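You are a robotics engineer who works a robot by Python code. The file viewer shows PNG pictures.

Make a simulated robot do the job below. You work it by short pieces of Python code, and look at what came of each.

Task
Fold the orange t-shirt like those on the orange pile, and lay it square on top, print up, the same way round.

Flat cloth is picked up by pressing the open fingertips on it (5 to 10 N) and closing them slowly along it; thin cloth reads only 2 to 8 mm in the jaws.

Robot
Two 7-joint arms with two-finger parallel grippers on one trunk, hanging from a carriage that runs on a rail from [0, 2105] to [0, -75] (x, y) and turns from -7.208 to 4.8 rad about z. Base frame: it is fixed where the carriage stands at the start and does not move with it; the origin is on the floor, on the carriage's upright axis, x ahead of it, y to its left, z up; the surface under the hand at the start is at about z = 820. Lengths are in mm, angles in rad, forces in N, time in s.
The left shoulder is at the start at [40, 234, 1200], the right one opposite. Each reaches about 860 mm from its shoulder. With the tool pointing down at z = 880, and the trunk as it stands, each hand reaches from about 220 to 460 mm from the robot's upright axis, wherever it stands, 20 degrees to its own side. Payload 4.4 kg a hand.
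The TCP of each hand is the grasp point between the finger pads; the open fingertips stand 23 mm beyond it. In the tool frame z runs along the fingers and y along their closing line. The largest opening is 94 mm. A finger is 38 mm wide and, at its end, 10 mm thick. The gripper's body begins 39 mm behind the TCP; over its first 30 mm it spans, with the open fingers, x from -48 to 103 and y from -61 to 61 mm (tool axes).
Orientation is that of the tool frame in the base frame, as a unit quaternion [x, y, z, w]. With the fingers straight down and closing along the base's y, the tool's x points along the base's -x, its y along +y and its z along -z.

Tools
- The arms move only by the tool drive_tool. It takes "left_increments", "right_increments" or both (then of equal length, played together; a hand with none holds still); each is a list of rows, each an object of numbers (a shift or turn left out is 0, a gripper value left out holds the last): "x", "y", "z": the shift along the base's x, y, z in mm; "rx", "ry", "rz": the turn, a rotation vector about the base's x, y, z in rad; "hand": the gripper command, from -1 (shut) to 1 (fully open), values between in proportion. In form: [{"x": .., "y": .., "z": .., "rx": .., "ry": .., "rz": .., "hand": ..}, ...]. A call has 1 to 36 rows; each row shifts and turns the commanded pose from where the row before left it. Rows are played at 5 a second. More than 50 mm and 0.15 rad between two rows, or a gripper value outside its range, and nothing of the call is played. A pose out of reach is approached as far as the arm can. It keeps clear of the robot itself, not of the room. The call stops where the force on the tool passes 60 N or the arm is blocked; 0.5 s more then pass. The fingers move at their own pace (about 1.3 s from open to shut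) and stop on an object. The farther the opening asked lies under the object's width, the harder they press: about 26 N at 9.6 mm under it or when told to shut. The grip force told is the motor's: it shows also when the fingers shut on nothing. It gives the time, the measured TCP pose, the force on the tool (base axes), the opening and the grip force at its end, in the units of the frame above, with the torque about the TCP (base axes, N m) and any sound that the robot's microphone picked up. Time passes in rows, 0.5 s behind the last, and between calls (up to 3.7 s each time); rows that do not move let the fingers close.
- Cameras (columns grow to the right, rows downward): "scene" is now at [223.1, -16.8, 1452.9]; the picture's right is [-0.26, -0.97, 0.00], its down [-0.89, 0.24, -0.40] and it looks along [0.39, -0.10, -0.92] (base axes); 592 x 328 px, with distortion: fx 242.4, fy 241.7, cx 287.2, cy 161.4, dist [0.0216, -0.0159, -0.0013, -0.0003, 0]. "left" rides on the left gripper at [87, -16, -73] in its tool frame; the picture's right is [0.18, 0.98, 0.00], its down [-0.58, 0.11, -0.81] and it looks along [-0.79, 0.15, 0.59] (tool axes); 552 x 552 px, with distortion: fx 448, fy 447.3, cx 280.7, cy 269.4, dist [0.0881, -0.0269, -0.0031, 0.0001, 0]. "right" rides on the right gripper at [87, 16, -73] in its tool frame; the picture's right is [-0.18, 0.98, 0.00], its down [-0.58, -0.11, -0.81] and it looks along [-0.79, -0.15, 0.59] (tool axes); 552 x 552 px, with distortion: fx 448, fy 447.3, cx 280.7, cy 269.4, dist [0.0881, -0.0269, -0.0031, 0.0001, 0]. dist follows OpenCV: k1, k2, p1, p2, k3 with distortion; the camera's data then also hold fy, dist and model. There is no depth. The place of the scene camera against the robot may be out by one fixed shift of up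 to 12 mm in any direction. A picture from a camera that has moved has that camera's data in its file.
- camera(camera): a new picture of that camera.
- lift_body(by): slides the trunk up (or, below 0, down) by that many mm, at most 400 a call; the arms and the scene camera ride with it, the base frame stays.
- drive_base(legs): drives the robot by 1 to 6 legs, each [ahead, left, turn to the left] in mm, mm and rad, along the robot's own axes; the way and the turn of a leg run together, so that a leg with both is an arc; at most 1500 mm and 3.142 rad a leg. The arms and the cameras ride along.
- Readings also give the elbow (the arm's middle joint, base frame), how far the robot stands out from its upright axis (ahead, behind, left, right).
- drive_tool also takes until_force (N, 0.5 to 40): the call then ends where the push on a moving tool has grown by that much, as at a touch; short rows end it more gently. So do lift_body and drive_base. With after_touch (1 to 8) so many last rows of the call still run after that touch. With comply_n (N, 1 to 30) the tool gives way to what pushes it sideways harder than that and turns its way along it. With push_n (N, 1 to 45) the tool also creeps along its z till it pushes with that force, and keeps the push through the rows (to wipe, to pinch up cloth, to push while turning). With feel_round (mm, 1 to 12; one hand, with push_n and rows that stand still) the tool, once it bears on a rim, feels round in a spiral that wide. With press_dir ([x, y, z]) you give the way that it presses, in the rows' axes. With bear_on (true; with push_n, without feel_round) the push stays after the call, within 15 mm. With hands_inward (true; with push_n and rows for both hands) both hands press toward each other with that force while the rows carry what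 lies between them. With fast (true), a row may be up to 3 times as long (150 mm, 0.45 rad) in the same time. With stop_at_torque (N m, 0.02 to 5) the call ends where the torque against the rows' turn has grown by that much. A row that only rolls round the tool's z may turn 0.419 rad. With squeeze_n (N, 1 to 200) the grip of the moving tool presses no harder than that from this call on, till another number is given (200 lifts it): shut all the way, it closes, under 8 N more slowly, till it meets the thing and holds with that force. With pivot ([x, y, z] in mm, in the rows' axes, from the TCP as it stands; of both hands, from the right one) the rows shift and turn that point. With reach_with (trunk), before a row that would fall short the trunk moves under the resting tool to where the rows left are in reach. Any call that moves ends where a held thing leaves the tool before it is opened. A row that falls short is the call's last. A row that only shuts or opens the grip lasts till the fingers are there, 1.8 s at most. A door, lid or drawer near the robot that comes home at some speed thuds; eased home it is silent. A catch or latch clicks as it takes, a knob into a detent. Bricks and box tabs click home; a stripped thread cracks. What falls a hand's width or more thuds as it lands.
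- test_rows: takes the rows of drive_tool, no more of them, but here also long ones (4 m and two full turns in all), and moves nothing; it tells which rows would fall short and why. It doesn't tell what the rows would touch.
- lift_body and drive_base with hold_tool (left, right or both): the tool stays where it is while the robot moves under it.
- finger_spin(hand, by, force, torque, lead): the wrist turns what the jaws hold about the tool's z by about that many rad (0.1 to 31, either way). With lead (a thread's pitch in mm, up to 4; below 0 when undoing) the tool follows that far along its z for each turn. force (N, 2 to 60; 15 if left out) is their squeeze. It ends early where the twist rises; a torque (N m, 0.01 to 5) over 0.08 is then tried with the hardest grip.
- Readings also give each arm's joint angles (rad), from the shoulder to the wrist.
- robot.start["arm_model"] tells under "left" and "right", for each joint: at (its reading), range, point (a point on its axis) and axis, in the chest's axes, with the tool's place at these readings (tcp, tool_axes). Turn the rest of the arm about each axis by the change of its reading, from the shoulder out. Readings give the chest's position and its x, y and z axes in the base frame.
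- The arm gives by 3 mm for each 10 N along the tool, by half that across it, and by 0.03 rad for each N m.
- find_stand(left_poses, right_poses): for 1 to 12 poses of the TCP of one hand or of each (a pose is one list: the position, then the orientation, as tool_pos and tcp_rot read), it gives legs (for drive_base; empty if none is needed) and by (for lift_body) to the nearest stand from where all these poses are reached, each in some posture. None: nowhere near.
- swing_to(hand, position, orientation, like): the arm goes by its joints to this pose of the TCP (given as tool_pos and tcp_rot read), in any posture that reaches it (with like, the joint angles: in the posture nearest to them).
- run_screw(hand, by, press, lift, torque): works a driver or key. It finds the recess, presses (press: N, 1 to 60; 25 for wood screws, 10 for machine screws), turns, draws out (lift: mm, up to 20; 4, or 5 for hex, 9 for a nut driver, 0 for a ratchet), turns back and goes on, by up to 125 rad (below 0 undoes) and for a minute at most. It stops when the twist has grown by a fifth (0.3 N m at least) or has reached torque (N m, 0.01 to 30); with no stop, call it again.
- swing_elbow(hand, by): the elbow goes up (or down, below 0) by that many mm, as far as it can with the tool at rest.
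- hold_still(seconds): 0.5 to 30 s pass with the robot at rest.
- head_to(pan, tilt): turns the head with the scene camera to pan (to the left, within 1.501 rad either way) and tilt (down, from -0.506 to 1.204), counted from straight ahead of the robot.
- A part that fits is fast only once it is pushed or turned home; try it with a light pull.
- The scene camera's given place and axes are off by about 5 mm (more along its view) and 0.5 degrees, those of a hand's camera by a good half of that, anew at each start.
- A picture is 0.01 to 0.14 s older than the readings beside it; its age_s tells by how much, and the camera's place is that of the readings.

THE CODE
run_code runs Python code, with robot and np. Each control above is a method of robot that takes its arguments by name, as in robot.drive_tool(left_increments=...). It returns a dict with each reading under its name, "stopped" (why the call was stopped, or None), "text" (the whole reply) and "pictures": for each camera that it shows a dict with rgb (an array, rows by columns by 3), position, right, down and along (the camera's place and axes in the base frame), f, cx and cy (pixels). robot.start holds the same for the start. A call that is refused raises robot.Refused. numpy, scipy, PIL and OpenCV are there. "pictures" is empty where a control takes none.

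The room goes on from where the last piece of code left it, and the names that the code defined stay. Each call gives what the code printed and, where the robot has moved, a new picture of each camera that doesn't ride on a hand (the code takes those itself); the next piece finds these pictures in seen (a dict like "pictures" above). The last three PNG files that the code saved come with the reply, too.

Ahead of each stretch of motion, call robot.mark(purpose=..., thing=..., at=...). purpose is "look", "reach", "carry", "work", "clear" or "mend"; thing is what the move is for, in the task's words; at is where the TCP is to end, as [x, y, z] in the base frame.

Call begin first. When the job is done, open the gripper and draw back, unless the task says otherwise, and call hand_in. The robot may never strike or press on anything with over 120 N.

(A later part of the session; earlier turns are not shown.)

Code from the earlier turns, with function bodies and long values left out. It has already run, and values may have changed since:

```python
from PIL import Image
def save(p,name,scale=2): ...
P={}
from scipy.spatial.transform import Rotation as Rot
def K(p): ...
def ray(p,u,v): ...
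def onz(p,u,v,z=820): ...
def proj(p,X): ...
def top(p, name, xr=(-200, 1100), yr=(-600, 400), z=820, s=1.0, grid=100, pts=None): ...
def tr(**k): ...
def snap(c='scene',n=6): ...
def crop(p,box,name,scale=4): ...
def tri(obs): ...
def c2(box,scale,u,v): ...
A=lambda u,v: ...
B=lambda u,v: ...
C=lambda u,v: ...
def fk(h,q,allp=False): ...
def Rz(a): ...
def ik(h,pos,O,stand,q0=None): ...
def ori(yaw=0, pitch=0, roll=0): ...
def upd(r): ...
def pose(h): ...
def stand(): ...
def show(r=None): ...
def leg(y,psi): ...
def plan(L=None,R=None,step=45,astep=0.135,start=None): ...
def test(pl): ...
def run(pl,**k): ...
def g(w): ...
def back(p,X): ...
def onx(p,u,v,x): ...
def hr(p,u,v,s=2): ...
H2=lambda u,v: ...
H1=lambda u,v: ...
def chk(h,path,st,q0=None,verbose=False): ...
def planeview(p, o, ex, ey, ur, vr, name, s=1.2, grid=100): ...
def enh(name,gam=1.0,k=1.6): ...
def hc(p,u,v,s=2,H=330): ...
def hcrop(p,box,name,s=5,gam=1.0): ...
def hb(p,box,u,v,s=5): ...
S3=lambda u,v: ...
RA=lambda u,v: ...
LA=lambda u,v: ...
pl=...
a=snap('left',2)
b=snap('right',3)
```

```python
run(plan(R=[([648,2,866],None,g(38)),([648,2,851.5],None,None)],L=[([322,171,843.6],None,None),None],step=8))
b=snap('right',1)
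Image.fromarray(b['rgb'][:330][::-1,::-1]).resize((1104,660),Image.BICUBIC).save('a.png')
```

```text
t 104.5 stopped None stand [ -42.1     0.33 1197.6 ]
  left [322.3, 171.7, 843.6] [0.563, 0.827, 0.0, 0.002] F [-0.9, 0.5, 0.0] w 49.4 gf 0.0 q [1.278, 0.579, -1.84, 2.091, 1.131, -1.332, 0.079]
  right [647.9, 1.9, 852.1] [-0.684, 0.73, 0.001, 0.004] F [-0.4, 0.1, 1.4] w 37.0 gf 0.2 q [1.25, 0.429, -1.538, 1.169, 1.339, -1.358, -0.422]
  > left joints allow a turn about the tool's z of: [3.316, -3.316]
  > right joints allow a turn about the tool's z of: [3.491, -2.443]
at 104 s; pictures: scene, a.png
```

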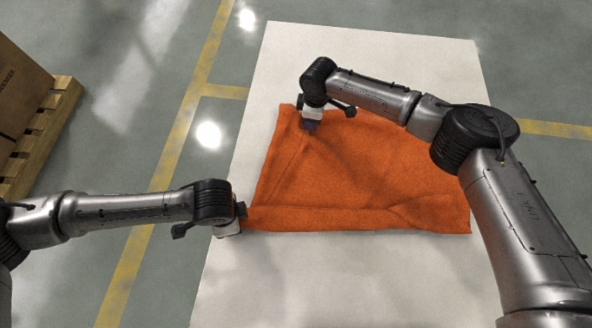

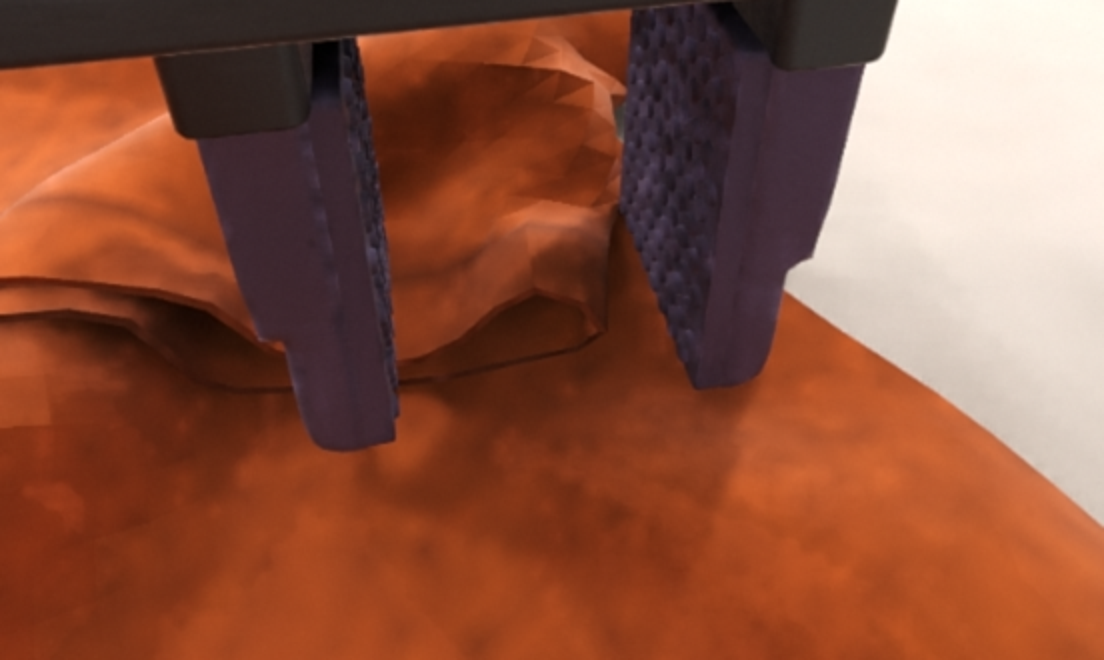

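```python
run({'right_increments':[{'z':-1,'hand':g(28)},{'x':-0.5,'hand':g(16)},{'hand':-1}],'left_increments':[{'hand':g(34)},{'hand':g(18)},{'hand':-1}]})
robot.mark(purpose="work",thing="orange t-shirt",at=[690,130,1000])
run(plan(R=[([655,25,900],None,-1),([680,110,960],ori(1.9,0),-1)],L=[([318,171,880],None,-1),([305,160,960],ori(-0.8,0),-1)],step=25))
a=snap('left',1); b=snap('right',1)
Image.fromarray(np.hstack([a['rgb'][::-1,::-1],b['rgb'][::-1,::-1]])).save('hands.png')
p=snap(n=2); crop(p,(150,30,500,280),'a.png',3)
```

```text
t 110.5 stopped None stand [ -42.1     0.33 1197.6 ]
  left [321.8, 171.4, 844.6] [0.563, 0.827, 0.0, 0.002] F [-0.7, 0.0, 0.5] w 6.7 gf 3.3 q [1.279, 0.581, -1.84, 2.094, 1.131, -1.333, 0.08]
  right [646.8, 2.0, 851.2] [-0.684, 0.73, -0.003, 0.002] F [0.2, -0.1, 1.9] w 3.1 gf 25.5 q [1.25, 0.428, -1.539, 1.173, 1.332, -1.361, -0.417]
  > left joints allow a turn about the tool's z of: [3.316, -3.316]
  > right joints allow a turn about the tool's z of: [3.491, -2.443]
t 112.8 stopped None stand [ -42.4     0.32 1197.9 ]
  left [305.5, 160.1, 959.3] [0.392, 0.92, -0.001, 0.002] F [0.7, -1.3, -1.0] w 6.5 gf 3.2 q [1.412, 0.604, -1.658, 2.281, 1.354, -1.52, 0.557]
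  right [679.6, 109.1, 960.2] [0.813, -0.582, -0.001, -0.001] F [0.2, -0.2, 0.6] w 3.1 gf 25.8 q [1.429, 0.098, -1.496, 0.731, 1.433, -1.506, -0.942]
  > left joints allow a turn about the tool's z of: [3.491, -2.443]
  > right joints allow a turn about the tool's z of: [4.014, -1.92]
at 113 s; pictures: scene, hands.png, a.png
```

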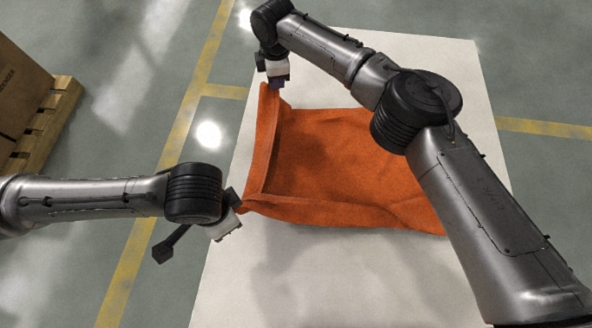

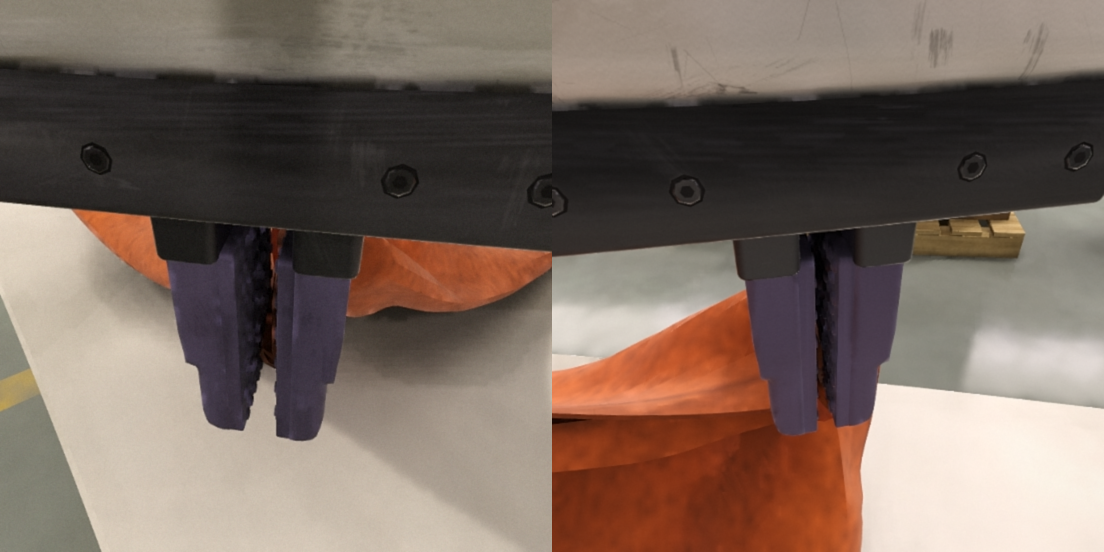

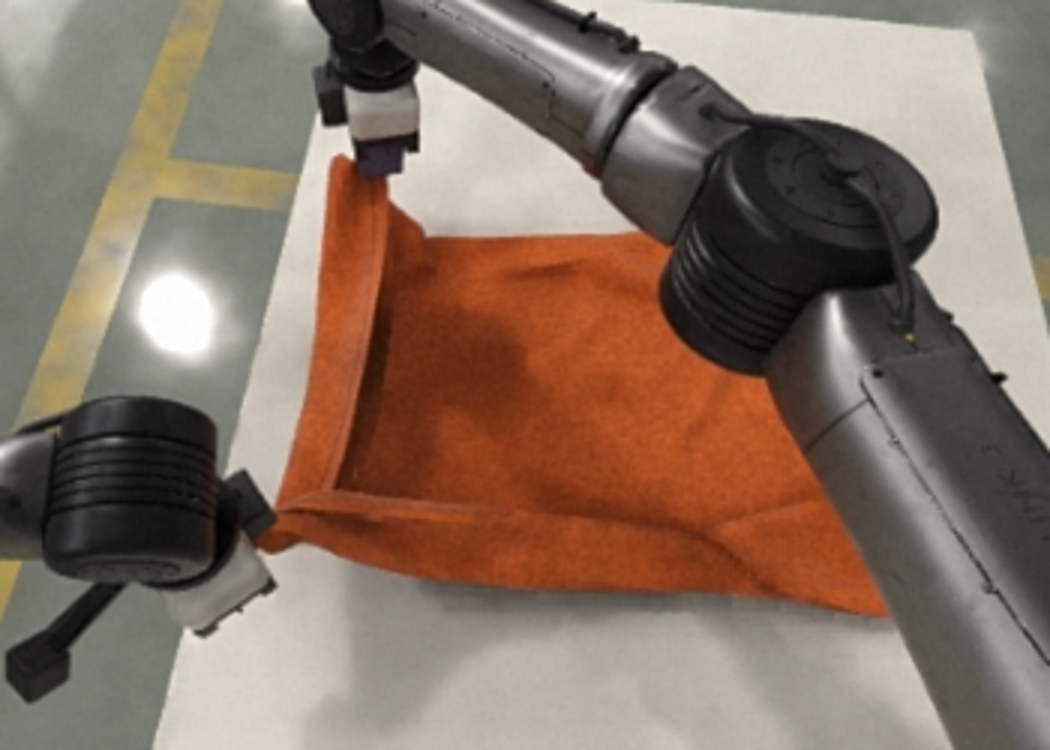

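```python
def W(p,st=None):
    y,psi,_=st or stand(); return Rz(psi)@np.array([p[0],p[1],0.])+[0,y,p[2]]
def RO(yaw,tilt=0,tdir=0,st=None):
    # robot-relative: yaw about z, then fingers tipped by tilt toward direction tdir
    psi=(st or stand())[1]
    ax=np.array([np.sin(tdir),-np.cos(tdir),0.])
    return Rz(psi)@Rot.from_rotvec(ax*tilt).as_matrix()@ori(yaw)
def WO(yaw,tilt=0,tdir=0): return RO(yaw,tilt,tdir,st=(0,0,0))
robot.mark(purpose="work",thing="orange t-shirt",at=W([530,200,1530]).round().tolist())
L=[(W([420,100,1200]),RO(-1.1,0.3,-0.3),-1),(W([530,200,1530]),RO(-1.4,0.85,-0.5),-1)]
R=[(W([660,-200,1200]),RO(1.7,0.3,0.3),-1),(W([530,-200,1530]),RO(1.5,0.85,0.5),-1)]
pl=plan(L=L,R=R,step=32)
if test(pl):
    run(pl)
    upd(robot.head_to(pan=0,tilt=0.42))
    p=snap(n=1); save(p,'scene.png',2)
```

```text
21 rows: every row is in reach
t 117.8 stopped None stand [ -42.2     0.33 1198.3 ]
  left [437.0, 315.8, 1529.8] [0.465, 0.784, 0.147, 0.384] F [1.7, -2.8, -0.3] w 6.5 gf 3.0 q [2.145, 0.616, -1.082, 1.372, 1.602, -1.653, -0.513]
  right [565.9, -62.9, 1529.5] [0.72, -0.56, 0.033, -0.409] F [-0.9, 2.5, -0.5] w 3.1 gf 26.2 q [2.138, 0.613, -1.072, 1.365, 1.6, -1.656, -0.616]
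  > left joints allow a turn about the tool's z of: [2.443, -3.491]
  > right joints allow a turn about the tool's z of: [3.665, -2.269]
at 120 s; pictures: scene, scene.png
```

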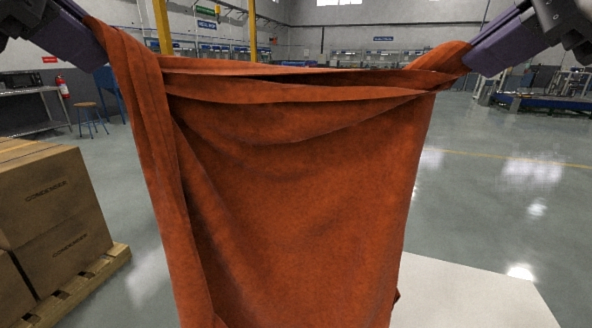

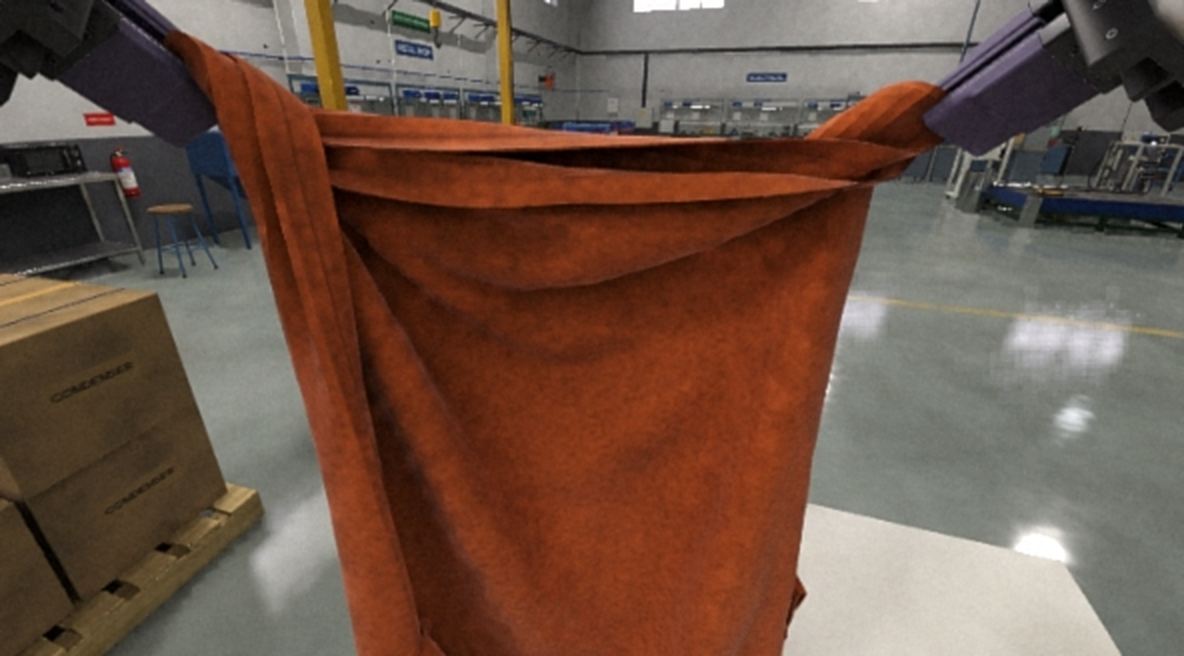

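```python
TL,OL=pose('left');TR,OR=pose('right')
OL2=OL@Rot.from_rotvec([0,0,1.3]).as_matrix()
pl=plan(L=[(W([535,220,1530]),OL2,-1)],R=[(W([535,-220,1530]),OR,-1)],astep=0.13)
if test(pl):
    run(pl)
    p=snap(n=1); save(p,'scene.png',2)
    a=snap('left',1); b=snap('right',1)
    Image.fromarray(np.hstack([a['rgb'][::-1,::-1],b['rgb'][::-1,::-1]])).save('hands.png')
```

```text
10 rows: every row is in reach
t 127.2 stopped None stand [ -42.2     0.33 1198.3 ]
  left [437.5, 337.1, 1529.6] [0.845, 0.342, 0.35, 0.217] F [1.8, -2.6, 0.2] w 6.5 gf 2.9 q [2.128, 0.634, -1.059, 1.344, 1.59, -1.665, -1.866]
  right [577.1, -79.1, 1530.2] [0.722, -0.558, 0.034, -0.408] F [-0.5, 3.2, -1.0] w 3.1 gf 26.0 q [2.131, 0.632, -1.063, 1.337, 1.602, -1.663, -0.668]
  > left joints allow a turn about the tool's z of: [1.047, -4.887]
  > right joints allow a turn about the tool's z of: [3.665, -2.269]
at 130 s; pictures: scene, scene.png, hands.png
```

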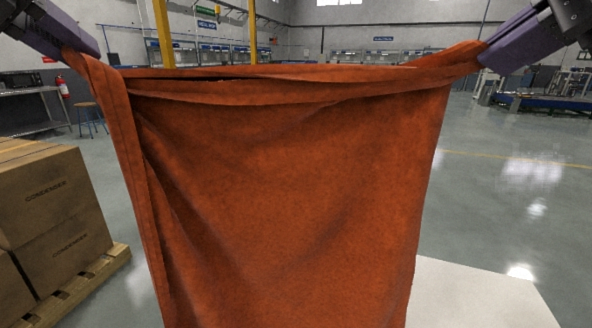

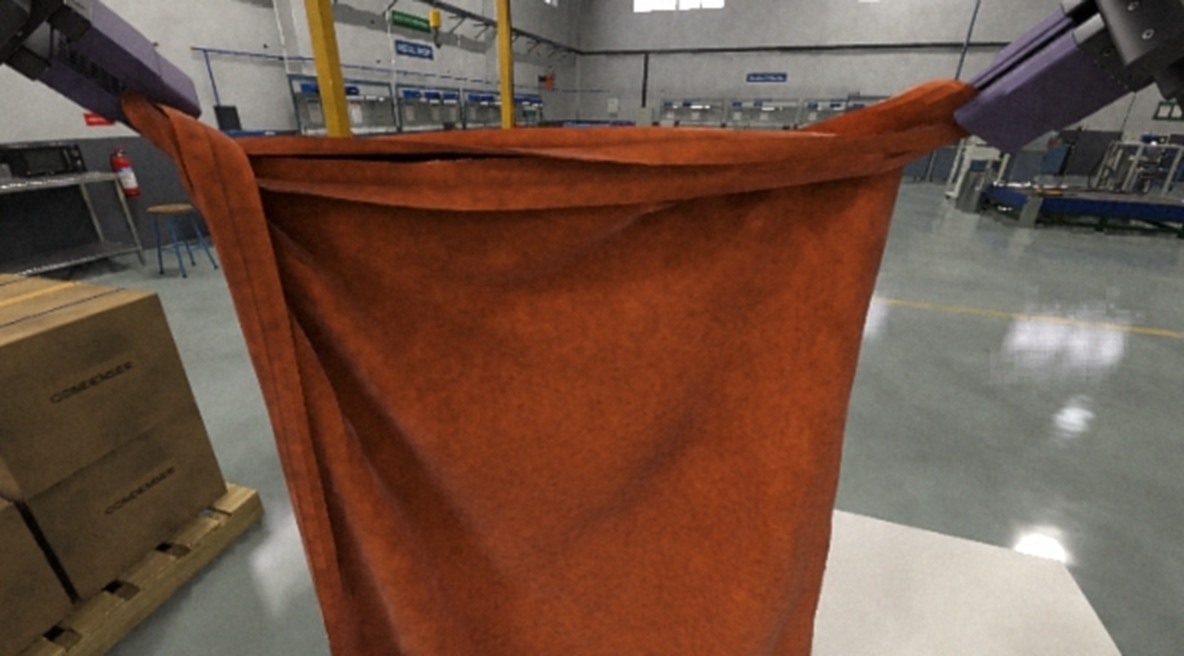

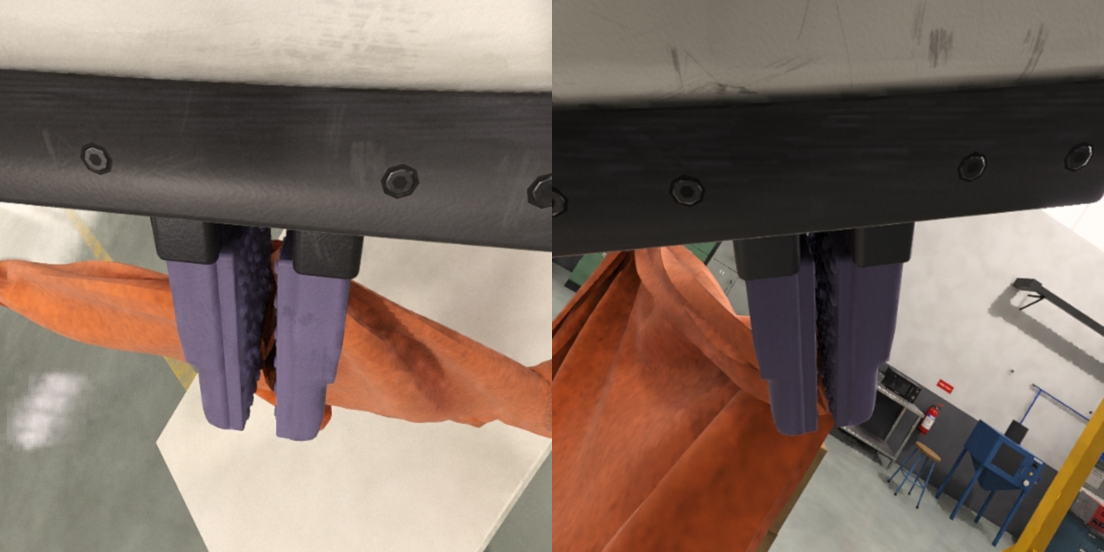

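```python
pl=plan(L=[(W([535,240,1530]),None,-1)],R=[(W([535,-240,1530]),None,-1)],step=5)
run(pl)
p=snap(n=2); save(p,'scene.png',2)
crop(p,(0,0,200,200),'a.png',5)
```

```text
t 133.1 stopped None stand [ -42.2     0.33 1198.3 ]
  left [430.8, 355.1, 1530.0] [0.844, 0.343, 0.35, 0.218] F [2.8, -5.9, 0.8] w 6.7 gf 2.9 q [2.122, 0.661, -1.047, 1.337, 1.595, -1.674, -1.895]
  right [583.7, -98.8, 1529.6] [0.722, -0.558, 0.033, -0.408] F [-2.0, 5.8, -0.2] w 3.1 gf 25.9 q [2.124, 0.663, -1.051, 1.33, 1.609, -1.674, -0.705]
  > left joints allow a turn about the tool's z of: [1.047, -4.887]
  > right joints allow a turn about the tool's z of: [3.665, -2.269]
at 134 s; pictures: scene, scene.png, a.png
```

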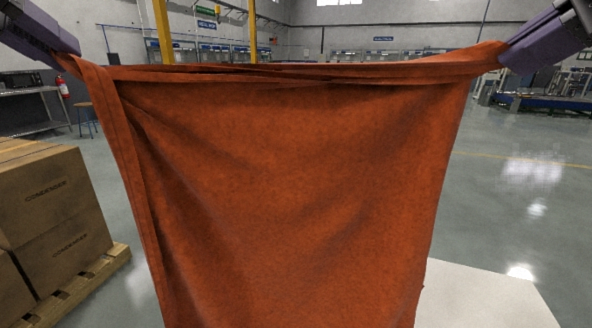

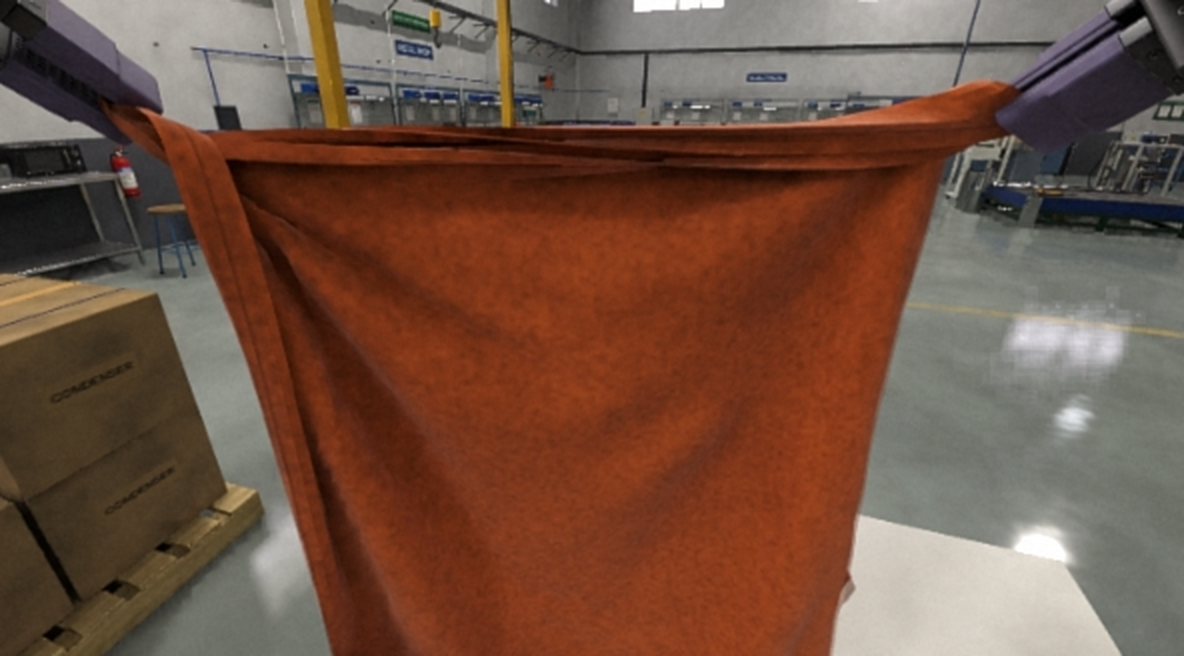

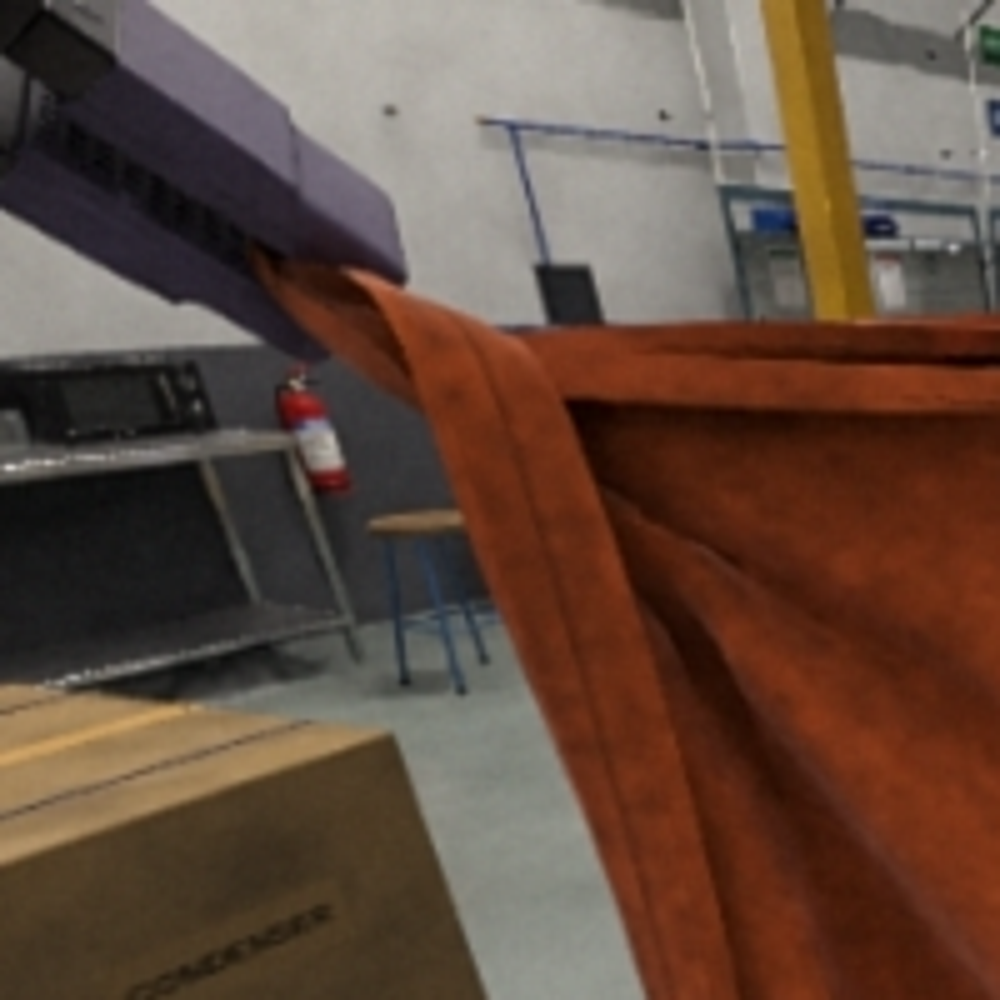

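```python
p=snap(n=4)
crop(p,(380,0,580,150),'a.png',5)
b=snap('right',2); a=snap('left',2)
Image.fromarray(b['rgb'][:330][::-1,::-1]).resize((1104,660),Image.BICUBIC).save('right.png')
Image.fromarray(a['rgb'][:330][::-1,::-1]).resize((1104,660),Image.BICUBIC).save('left.png')
```

```text
at 134 s; pictures: a.png, right.png, left.png
```

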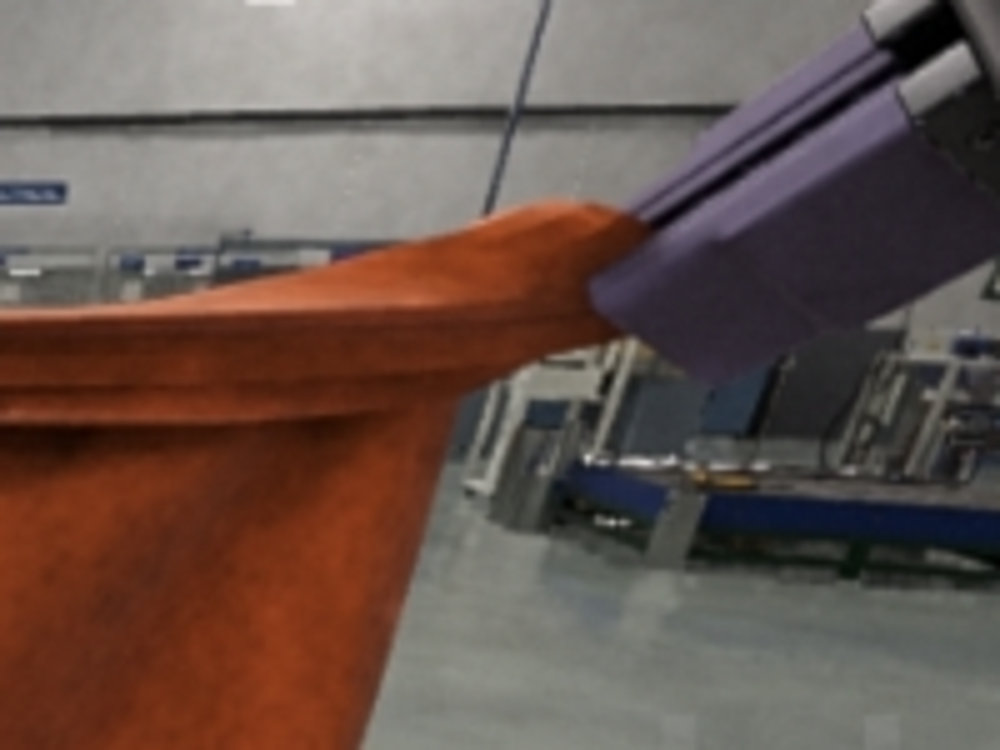

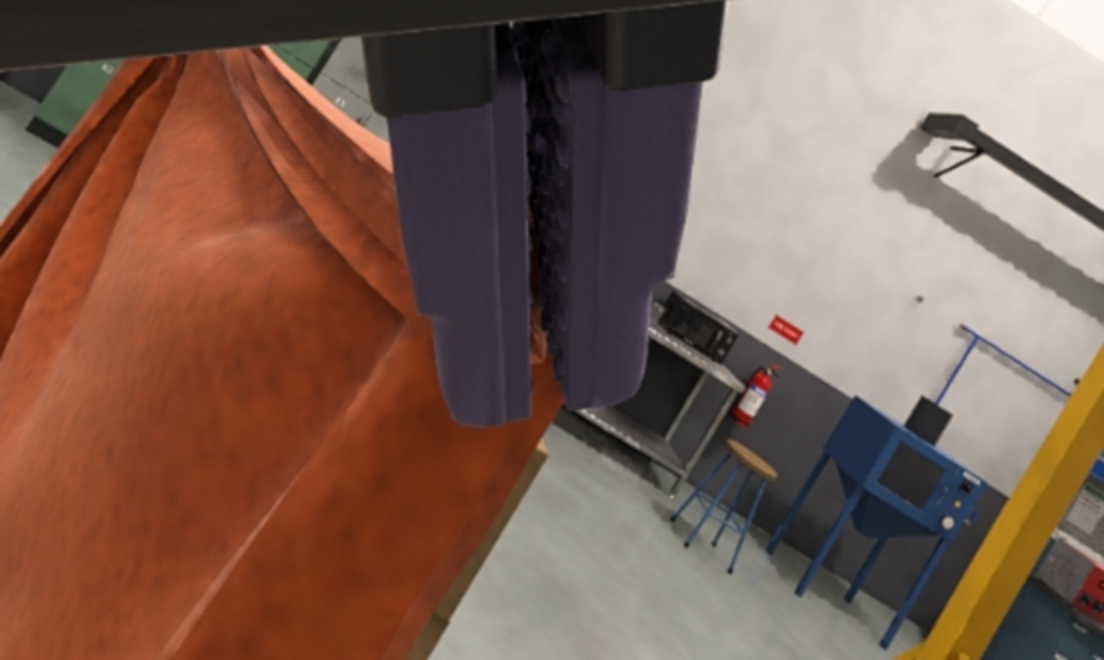

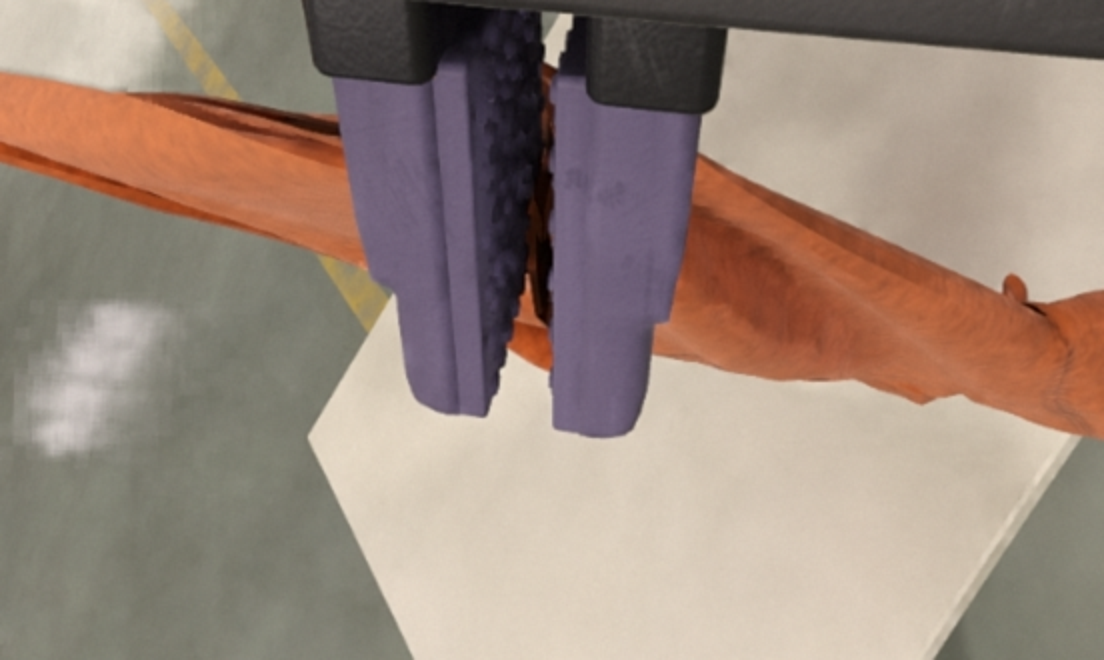

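```python
TL,OL=pose('left');TR,OR=pose('right')
rz=lambda a:Rot.from_rotvec([0,0,a]).as_matrix()
pl=plan(L=[(W([535,230,1530]),OL@rz(0.5),-1),(W([535,232,1530]),OL@rz(0.98),-1)],R=[(W([535,-230,1530]),OR@rz(1.3),-1),(W([535,-232,1530]),OR@rz(2.6),-1)],astep=0.145)
if test(pl):
    run(pl)
    p=snap(n=1); save(p,'scene.png',2)
```

```text
18 rows: every row is in reach
t 136.2 stopped stopped in row 8 (left hand): the held thing left the tool; the commanded pose is now the measured one stand [ -42.1     0.33 1198.8 ]
  left [433.1, 348.2, 1530.3] [0.897, 0.164, 0.385, 0.14] F [0.4, -0.7, 0.5] w 0.0 gf 13.4 q [2.129, 0.653, -1.059, 1.339, 1.597, -1.672, -2.295]
  right [581.1, -92.4, 1530.1] [-0.339, 0.848, 0.176, 0.367] F [0.8, 0.8, -1.0] w 3.1 gf 25.6 q [2.136, 0.654, -1.073, 1.332, 1.616, -1.669, 0.372]
  > left joints allow a turn about the tool's z of: [0.698, -5.236]
  > right joints allow a turn about the tool's z of: [2.618, -3.316]
  > stopped in row 8 (left hand): the held thing left the tool; the commanded pose is now the measured one
at 137 s; pictures: scene, scene.png
```

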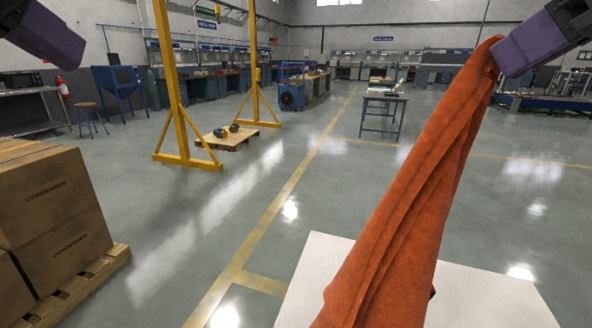

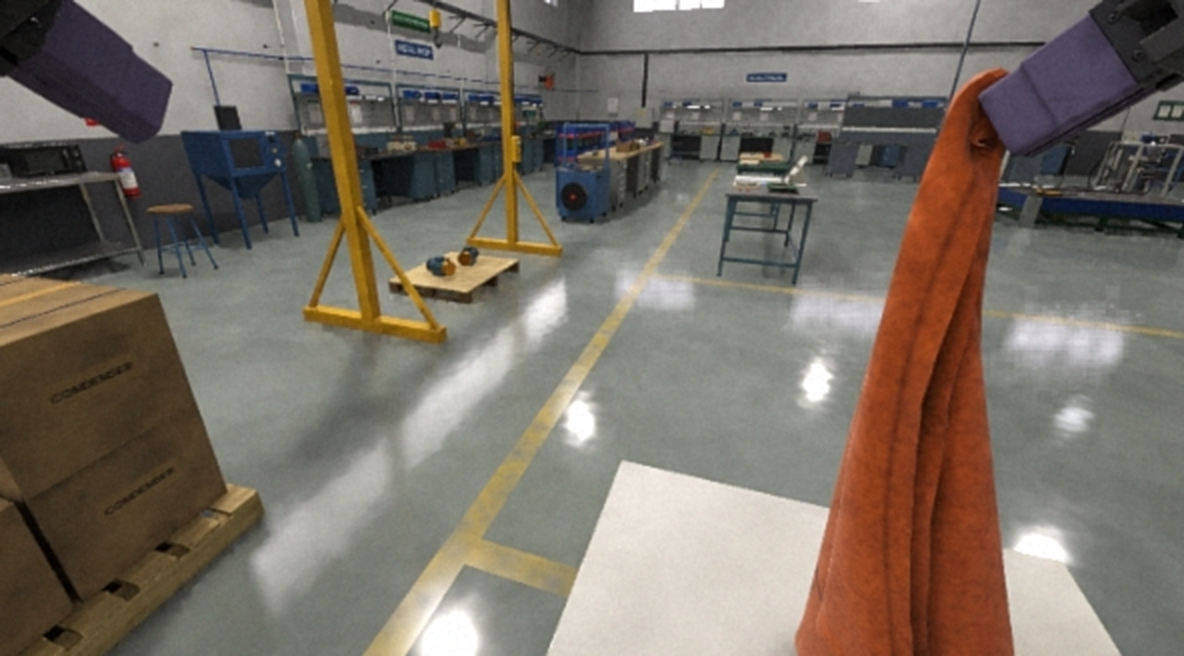

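```python
robot.mark(purpose="mend",thing="hem corner of the orange t-shirt",at=[540,-50,1050])
upd(robot.head_to(pan=-0.35,tilt=0.85))
p=snap(n=3); P['m1']=p; save(p,'scene.png',2); crop(p,(200,20,400,300),'a.png',4)
```

```text
at 141 s; pictures: scene, scene.png, a.png
```

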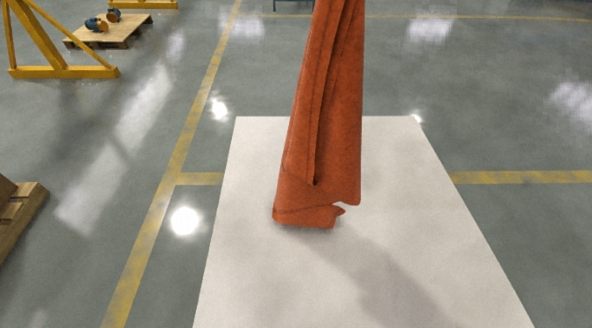

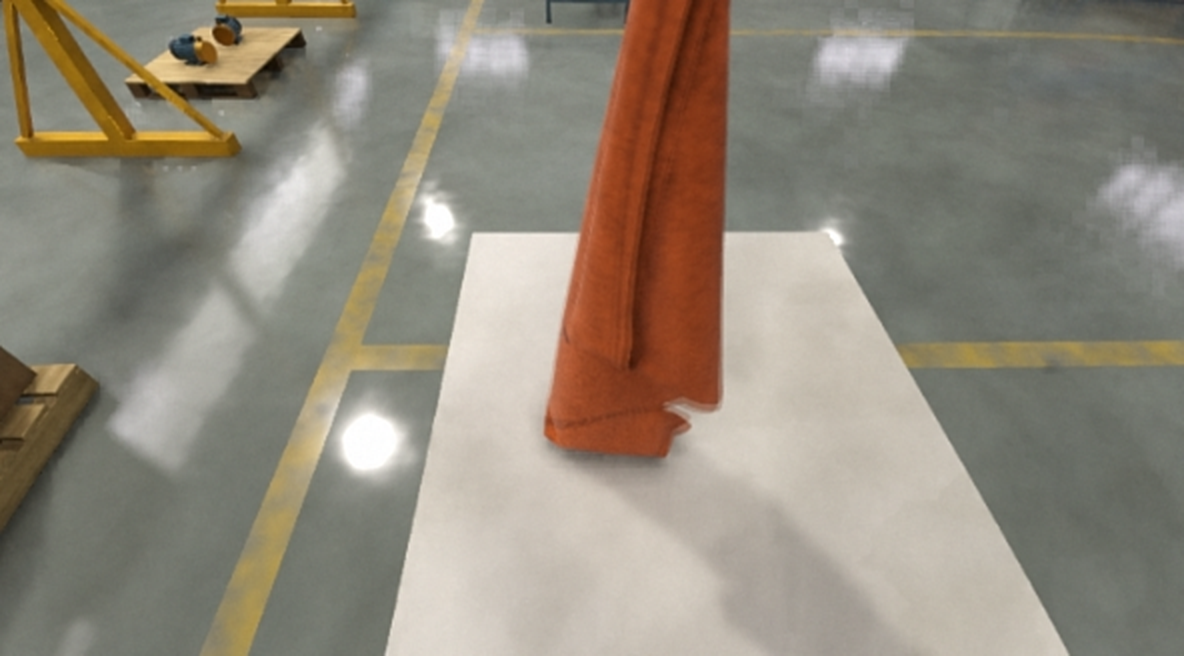

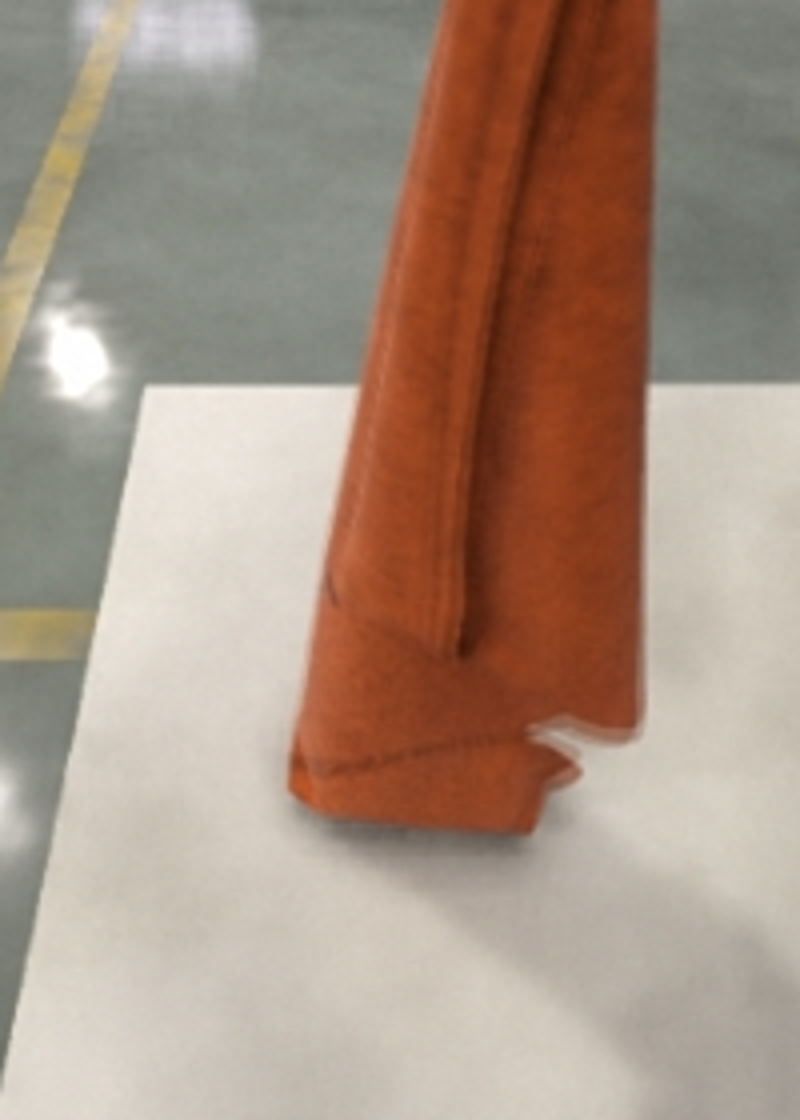

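```python
p=P['m1']
for x in (520,550,580): print(onx(p,315,184,x).round(),onx(p,283,168,x).round(),onx(p,359,204,x).round())
pl=plan(L=[([420,130,1300],ori(-0.8,0.9),g(50)),([455,-65,1110],ori(0.1,0.95),g(50))])
if test(pl):
    run(pl)
    q=snap('left',3); P['l5']=q
    Image.fromarray(q['rgb'][:330][::-1,::-1]).resize((1104,660),Image.BICUBIC).save('left.png')
```

```text
[ 520.  -55. 1088.] [ 520.    8. 1139.] [ 520. -159. 1010.]
[ 550.  -61. 1047.] [ 550.    8. 1103.] [ 550. -177.  960.]
[ 580.  -68. 1005.] [ 580.    8. 1067.] [ 580. -194.  910.]
24 rows: every row is in reach
t 147.9 stopped None stand [ -42.1     0.33 1198.1 ]
  left [453.8, -64.9, 1111.0] [-0.045, 0.886, 0.025, 0.46] F [1.2, -1.6, 1.3] w 49.6 gf 0.1 q [1.639, -0.094, -1.602, 1.937, 0.684, -1.728, 1.754]
  right [581.0, -92.4, 1529.8] [-0.34, 0.847, 0.176, 0.368] F [-0.5, 2.1, -0.9] w 3.1 gf 26.4 q [2.138, 0.654, -1.073, 1.332, 1.616, -1.667, 0.368]
  > left joints allow a turn about the tool's z of: [3.491, -2.269]
at 150 s; pictures: scene, left.png
```

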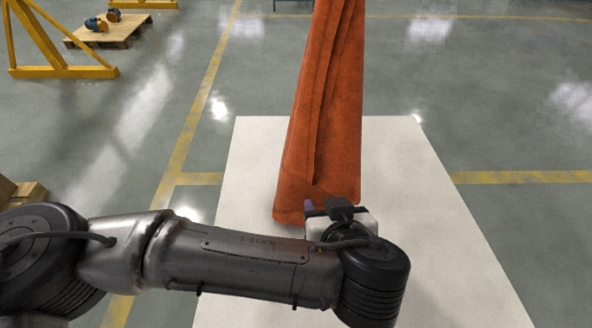

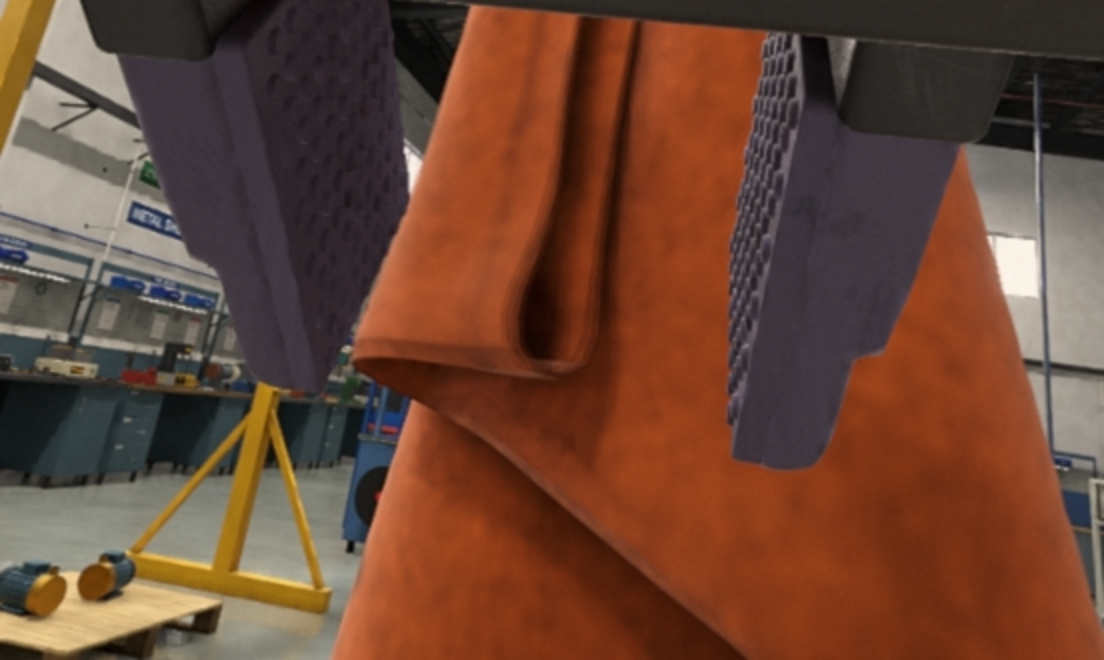

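```python
p=snap(n=4); P['m2']=p; q=P['l5']
crop(p,(265,130,365,230),'a.png',9)
```

```text
at 150 s; pictures: a.png
```

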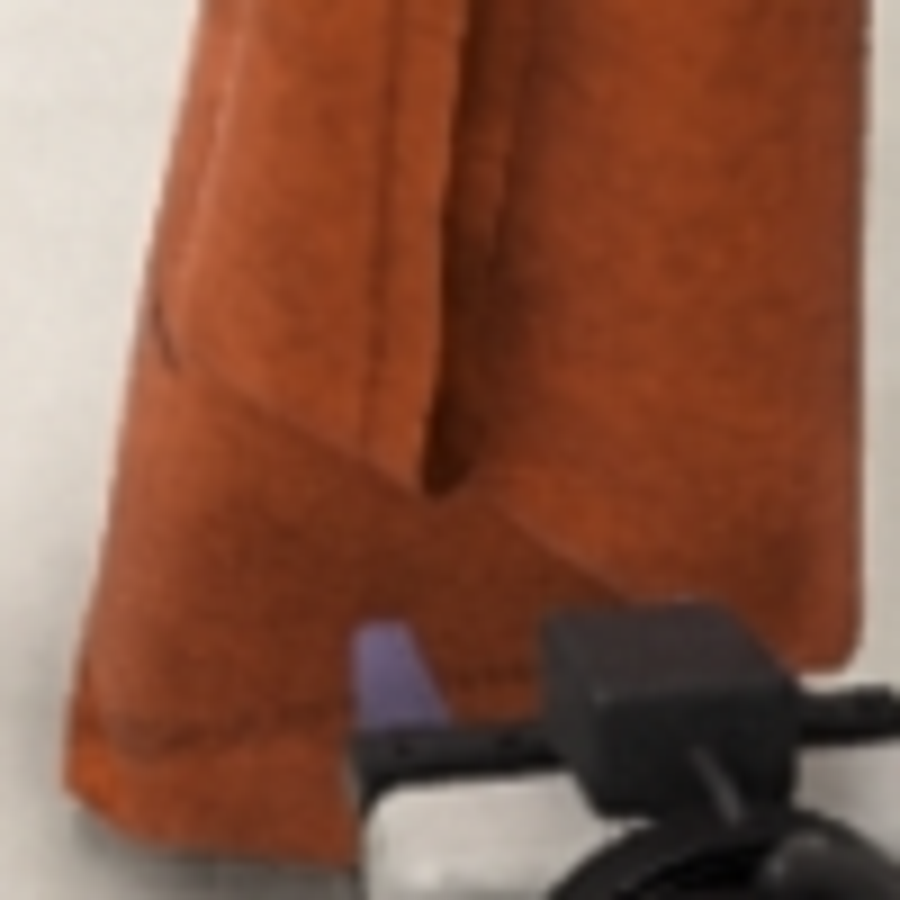

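```python
M=lambda u,v:(P['m2'],)+c2((265,130),9,u,v)
print('corner',tri([hc(q,553,377),M(440,500)]))
print('root',tri([hc(q,353,358),M(158,310)]))
print('near layer',tri([hc(q,520,320),M(425,440)]))
print('far layer',tri([hc(q,595,335),M(485,440)]))
for uv in [(480,585),(560,555),(620,590)]:
  for uv2 in [(500,450),(560,500),(640,570),(730,650)]:
    X,e=tri([hc(q,*uv2),M(*uv)]); 
    if np.abs(e[0]).max()<6: print(uv,uv2,X,e)
```

```text
corner (array([ 518.11,  -54.06, 1088.29]), [array([ 8. , -1.1]), array([ 1.5, -0.5])])
root (array([ 573.57,    8.61, 1088.63]), [array([ 2.4, -0.4]), array([ 0.5, -0.3])])
near layer (array([ 525.04,  -47.55, 1099.26]), [array([-0.4,  0.1]), array([-0.1,  0. ])])
far layer (array([ 525.97,  -61.78, 1098.11]), [array([ 2.3, -0.3]), array([ 0.4, -0.2])])
(480, 585) (560, 500) [ 507.85  -61.84 1069.21] [array([ 3.8, -0.6]), array([ 0.6, -0.2])]
(620, 590) (730, 650) [ 515.64  -93.49 1052.87] [array([-5.4,  0.5]), array([-0.8,  0.1])]
at 150 s; pictures: none, as the robot has not moved
```

```python
C0=np.array([522,-55,1104.])
for yaw,pit in [(0.4,0.95),(0.55,0.95),(0.7,0.95),(0.55,1.2),(0.7,1.2)]:
    O=ori(yaw,pit); z=O[:,2]; d=np.array([np.cos(yaw),np.sin(yaw),0])
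    print(yaw,pit,end=' '); test(plan(L=[(C0-45*d+[0,0,10],O,g(44)),(C0+2*d+[0,0,8],O,None)]))
```

```text
0.4 0.95 5 rows: every row is in reach
0.55 0.95 6 rows: every row is in reach
0.7 0.95 7 rows: every row is in reach
0.55 1.2 6 rows: every row is in reach
0.7 1.2 7 rows: every row is in reach
at 150 s; pictures: scene
```

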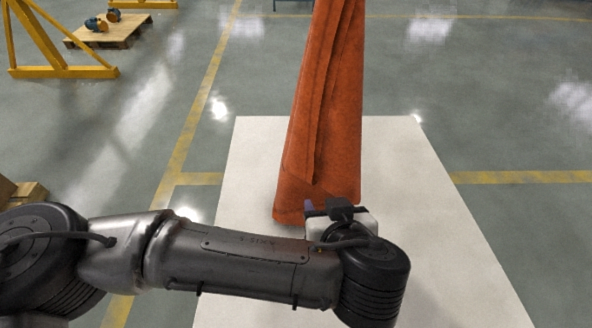

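```python
yaw,pit=0.65,1.1; O=ori(yaw,pit); d=np.array([np.cos(yaw),np.sin(yaw),0]); nrm=np.array([-d[1],d[0],0])
run(plan(L=[(C0-52*d+[0,0,10],O,g(42))]))
q=snap('left',3); P['l6']=q
Image.fromarray(q['rgb'][:330][::-1,::-1]).resize((1104,660),Image.BICUBIC).save('left.png')
```

```text
t 151.2 stopped None stand [ -42.1     0.33 1198.  ]
  left [481.4, -85.5, 1114.4] [-0.273, 0.808, 0.163, 0.496] F [0.4, 0.1, 0.0] w 41.6 gf 0.1 q [1.831, -0.377, -1.791, 1.555, 0.937, -1.932, 2.164]
  right [581.1, -92.4, 1529.6] [-0.34, 0.847, 0.176, 0.368] F [0.6, 1.3, -1.2] w 3.1 gf 25.9 q [2.138, 0.654, -1.073, 1.33, 1.616, -1.667, 0.368]
  > left joints allow a turn about the tool's z of: [5.236, -0.873]
at 152 s; pictures: scene, left.png
```

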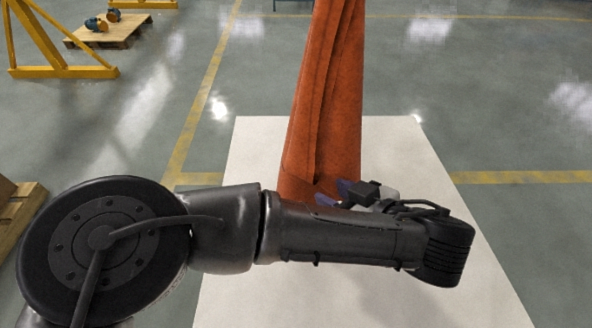

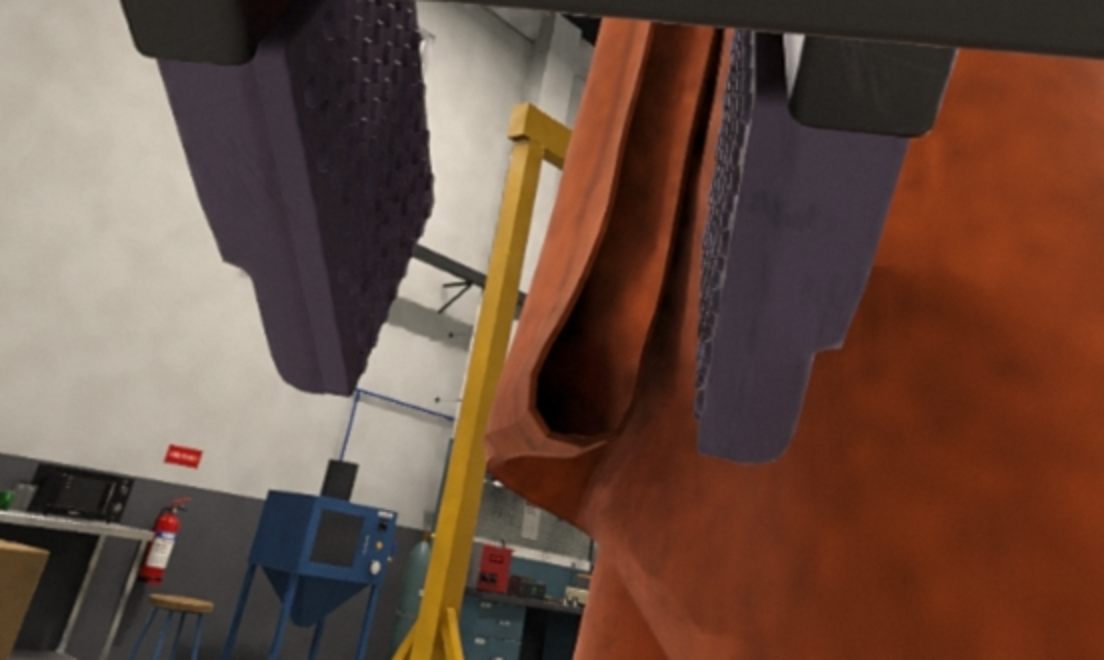

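```python
q5,q6=P['l5'],P['l6']
X,e=tri([hc(q5,556,362),hc(q6,580,438)]); print(X,e)
Xn,e=tri([hc(q5,519,320),hc(q6,537,385)]); print(Xn,e)
Xf,e=tri([hc(q5,597,320),hc(q6,637,385)]); print(Xf,e)
T,O=pose('left')
for Y in (X,Xn,Xf): print(O.T@(Y-T))
```

```text
[ 533.86  -53.93 1091.95] [array([ 0.5, -1.8]), array([-0.6,  2.3])]
[ 529.1   -46.1  1099.25] [array([ 0.3, -0.8]), array([-0.3,  0.9])]
[ 539.77  -60.36 1102.23] [array([ 0.4, -1.1]), array([-0.3,  1.4])]
[-7.66 -6.27 64.46]
[-14.64   2.79  61.93]
[-17.14 -15.05  60.56]
at 152 s; pictures: none, as the robot has not moved
```

```python
T,O=pose('left')
run(plan(L=[(T+O@[-16,2,30],O,g(42)),(T+O@[-18,1,66],O,None)],step=9))
q=snap('left',1); P['l7']=q
Image.fromarray(q['rgb'][:330][::-1,::-1]).resize((1104,660),Image.BICUBIC).save('left.png')
```

```text
t 153.9 stopped None stand [ -42.1     0.33 1198.9 ]
  left [534.4, -45.4, 1100.0] [-0.272, 0.809, 0.163, 0.495] F [0.4, -0.7, 1.0] w 41.6 gf 0.1 q [1.801, -0.304, -1.855, 1.478, 0.874, -1.799, 2.086]
  right [581.2, -92.3, 1529.6] [-0.34, 0.847, 0.176, 0.368] F [0.4, 1.6, -1.5] w 3.1 gf 26.2 q [2.136, 0.656, -1.073, 1.335, 1.616, -1.667, 0.37]
  > left joints allow a turn about the tool's z of: [5.236, -1.222]
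at 155 s; pictures: scene, left.png
```

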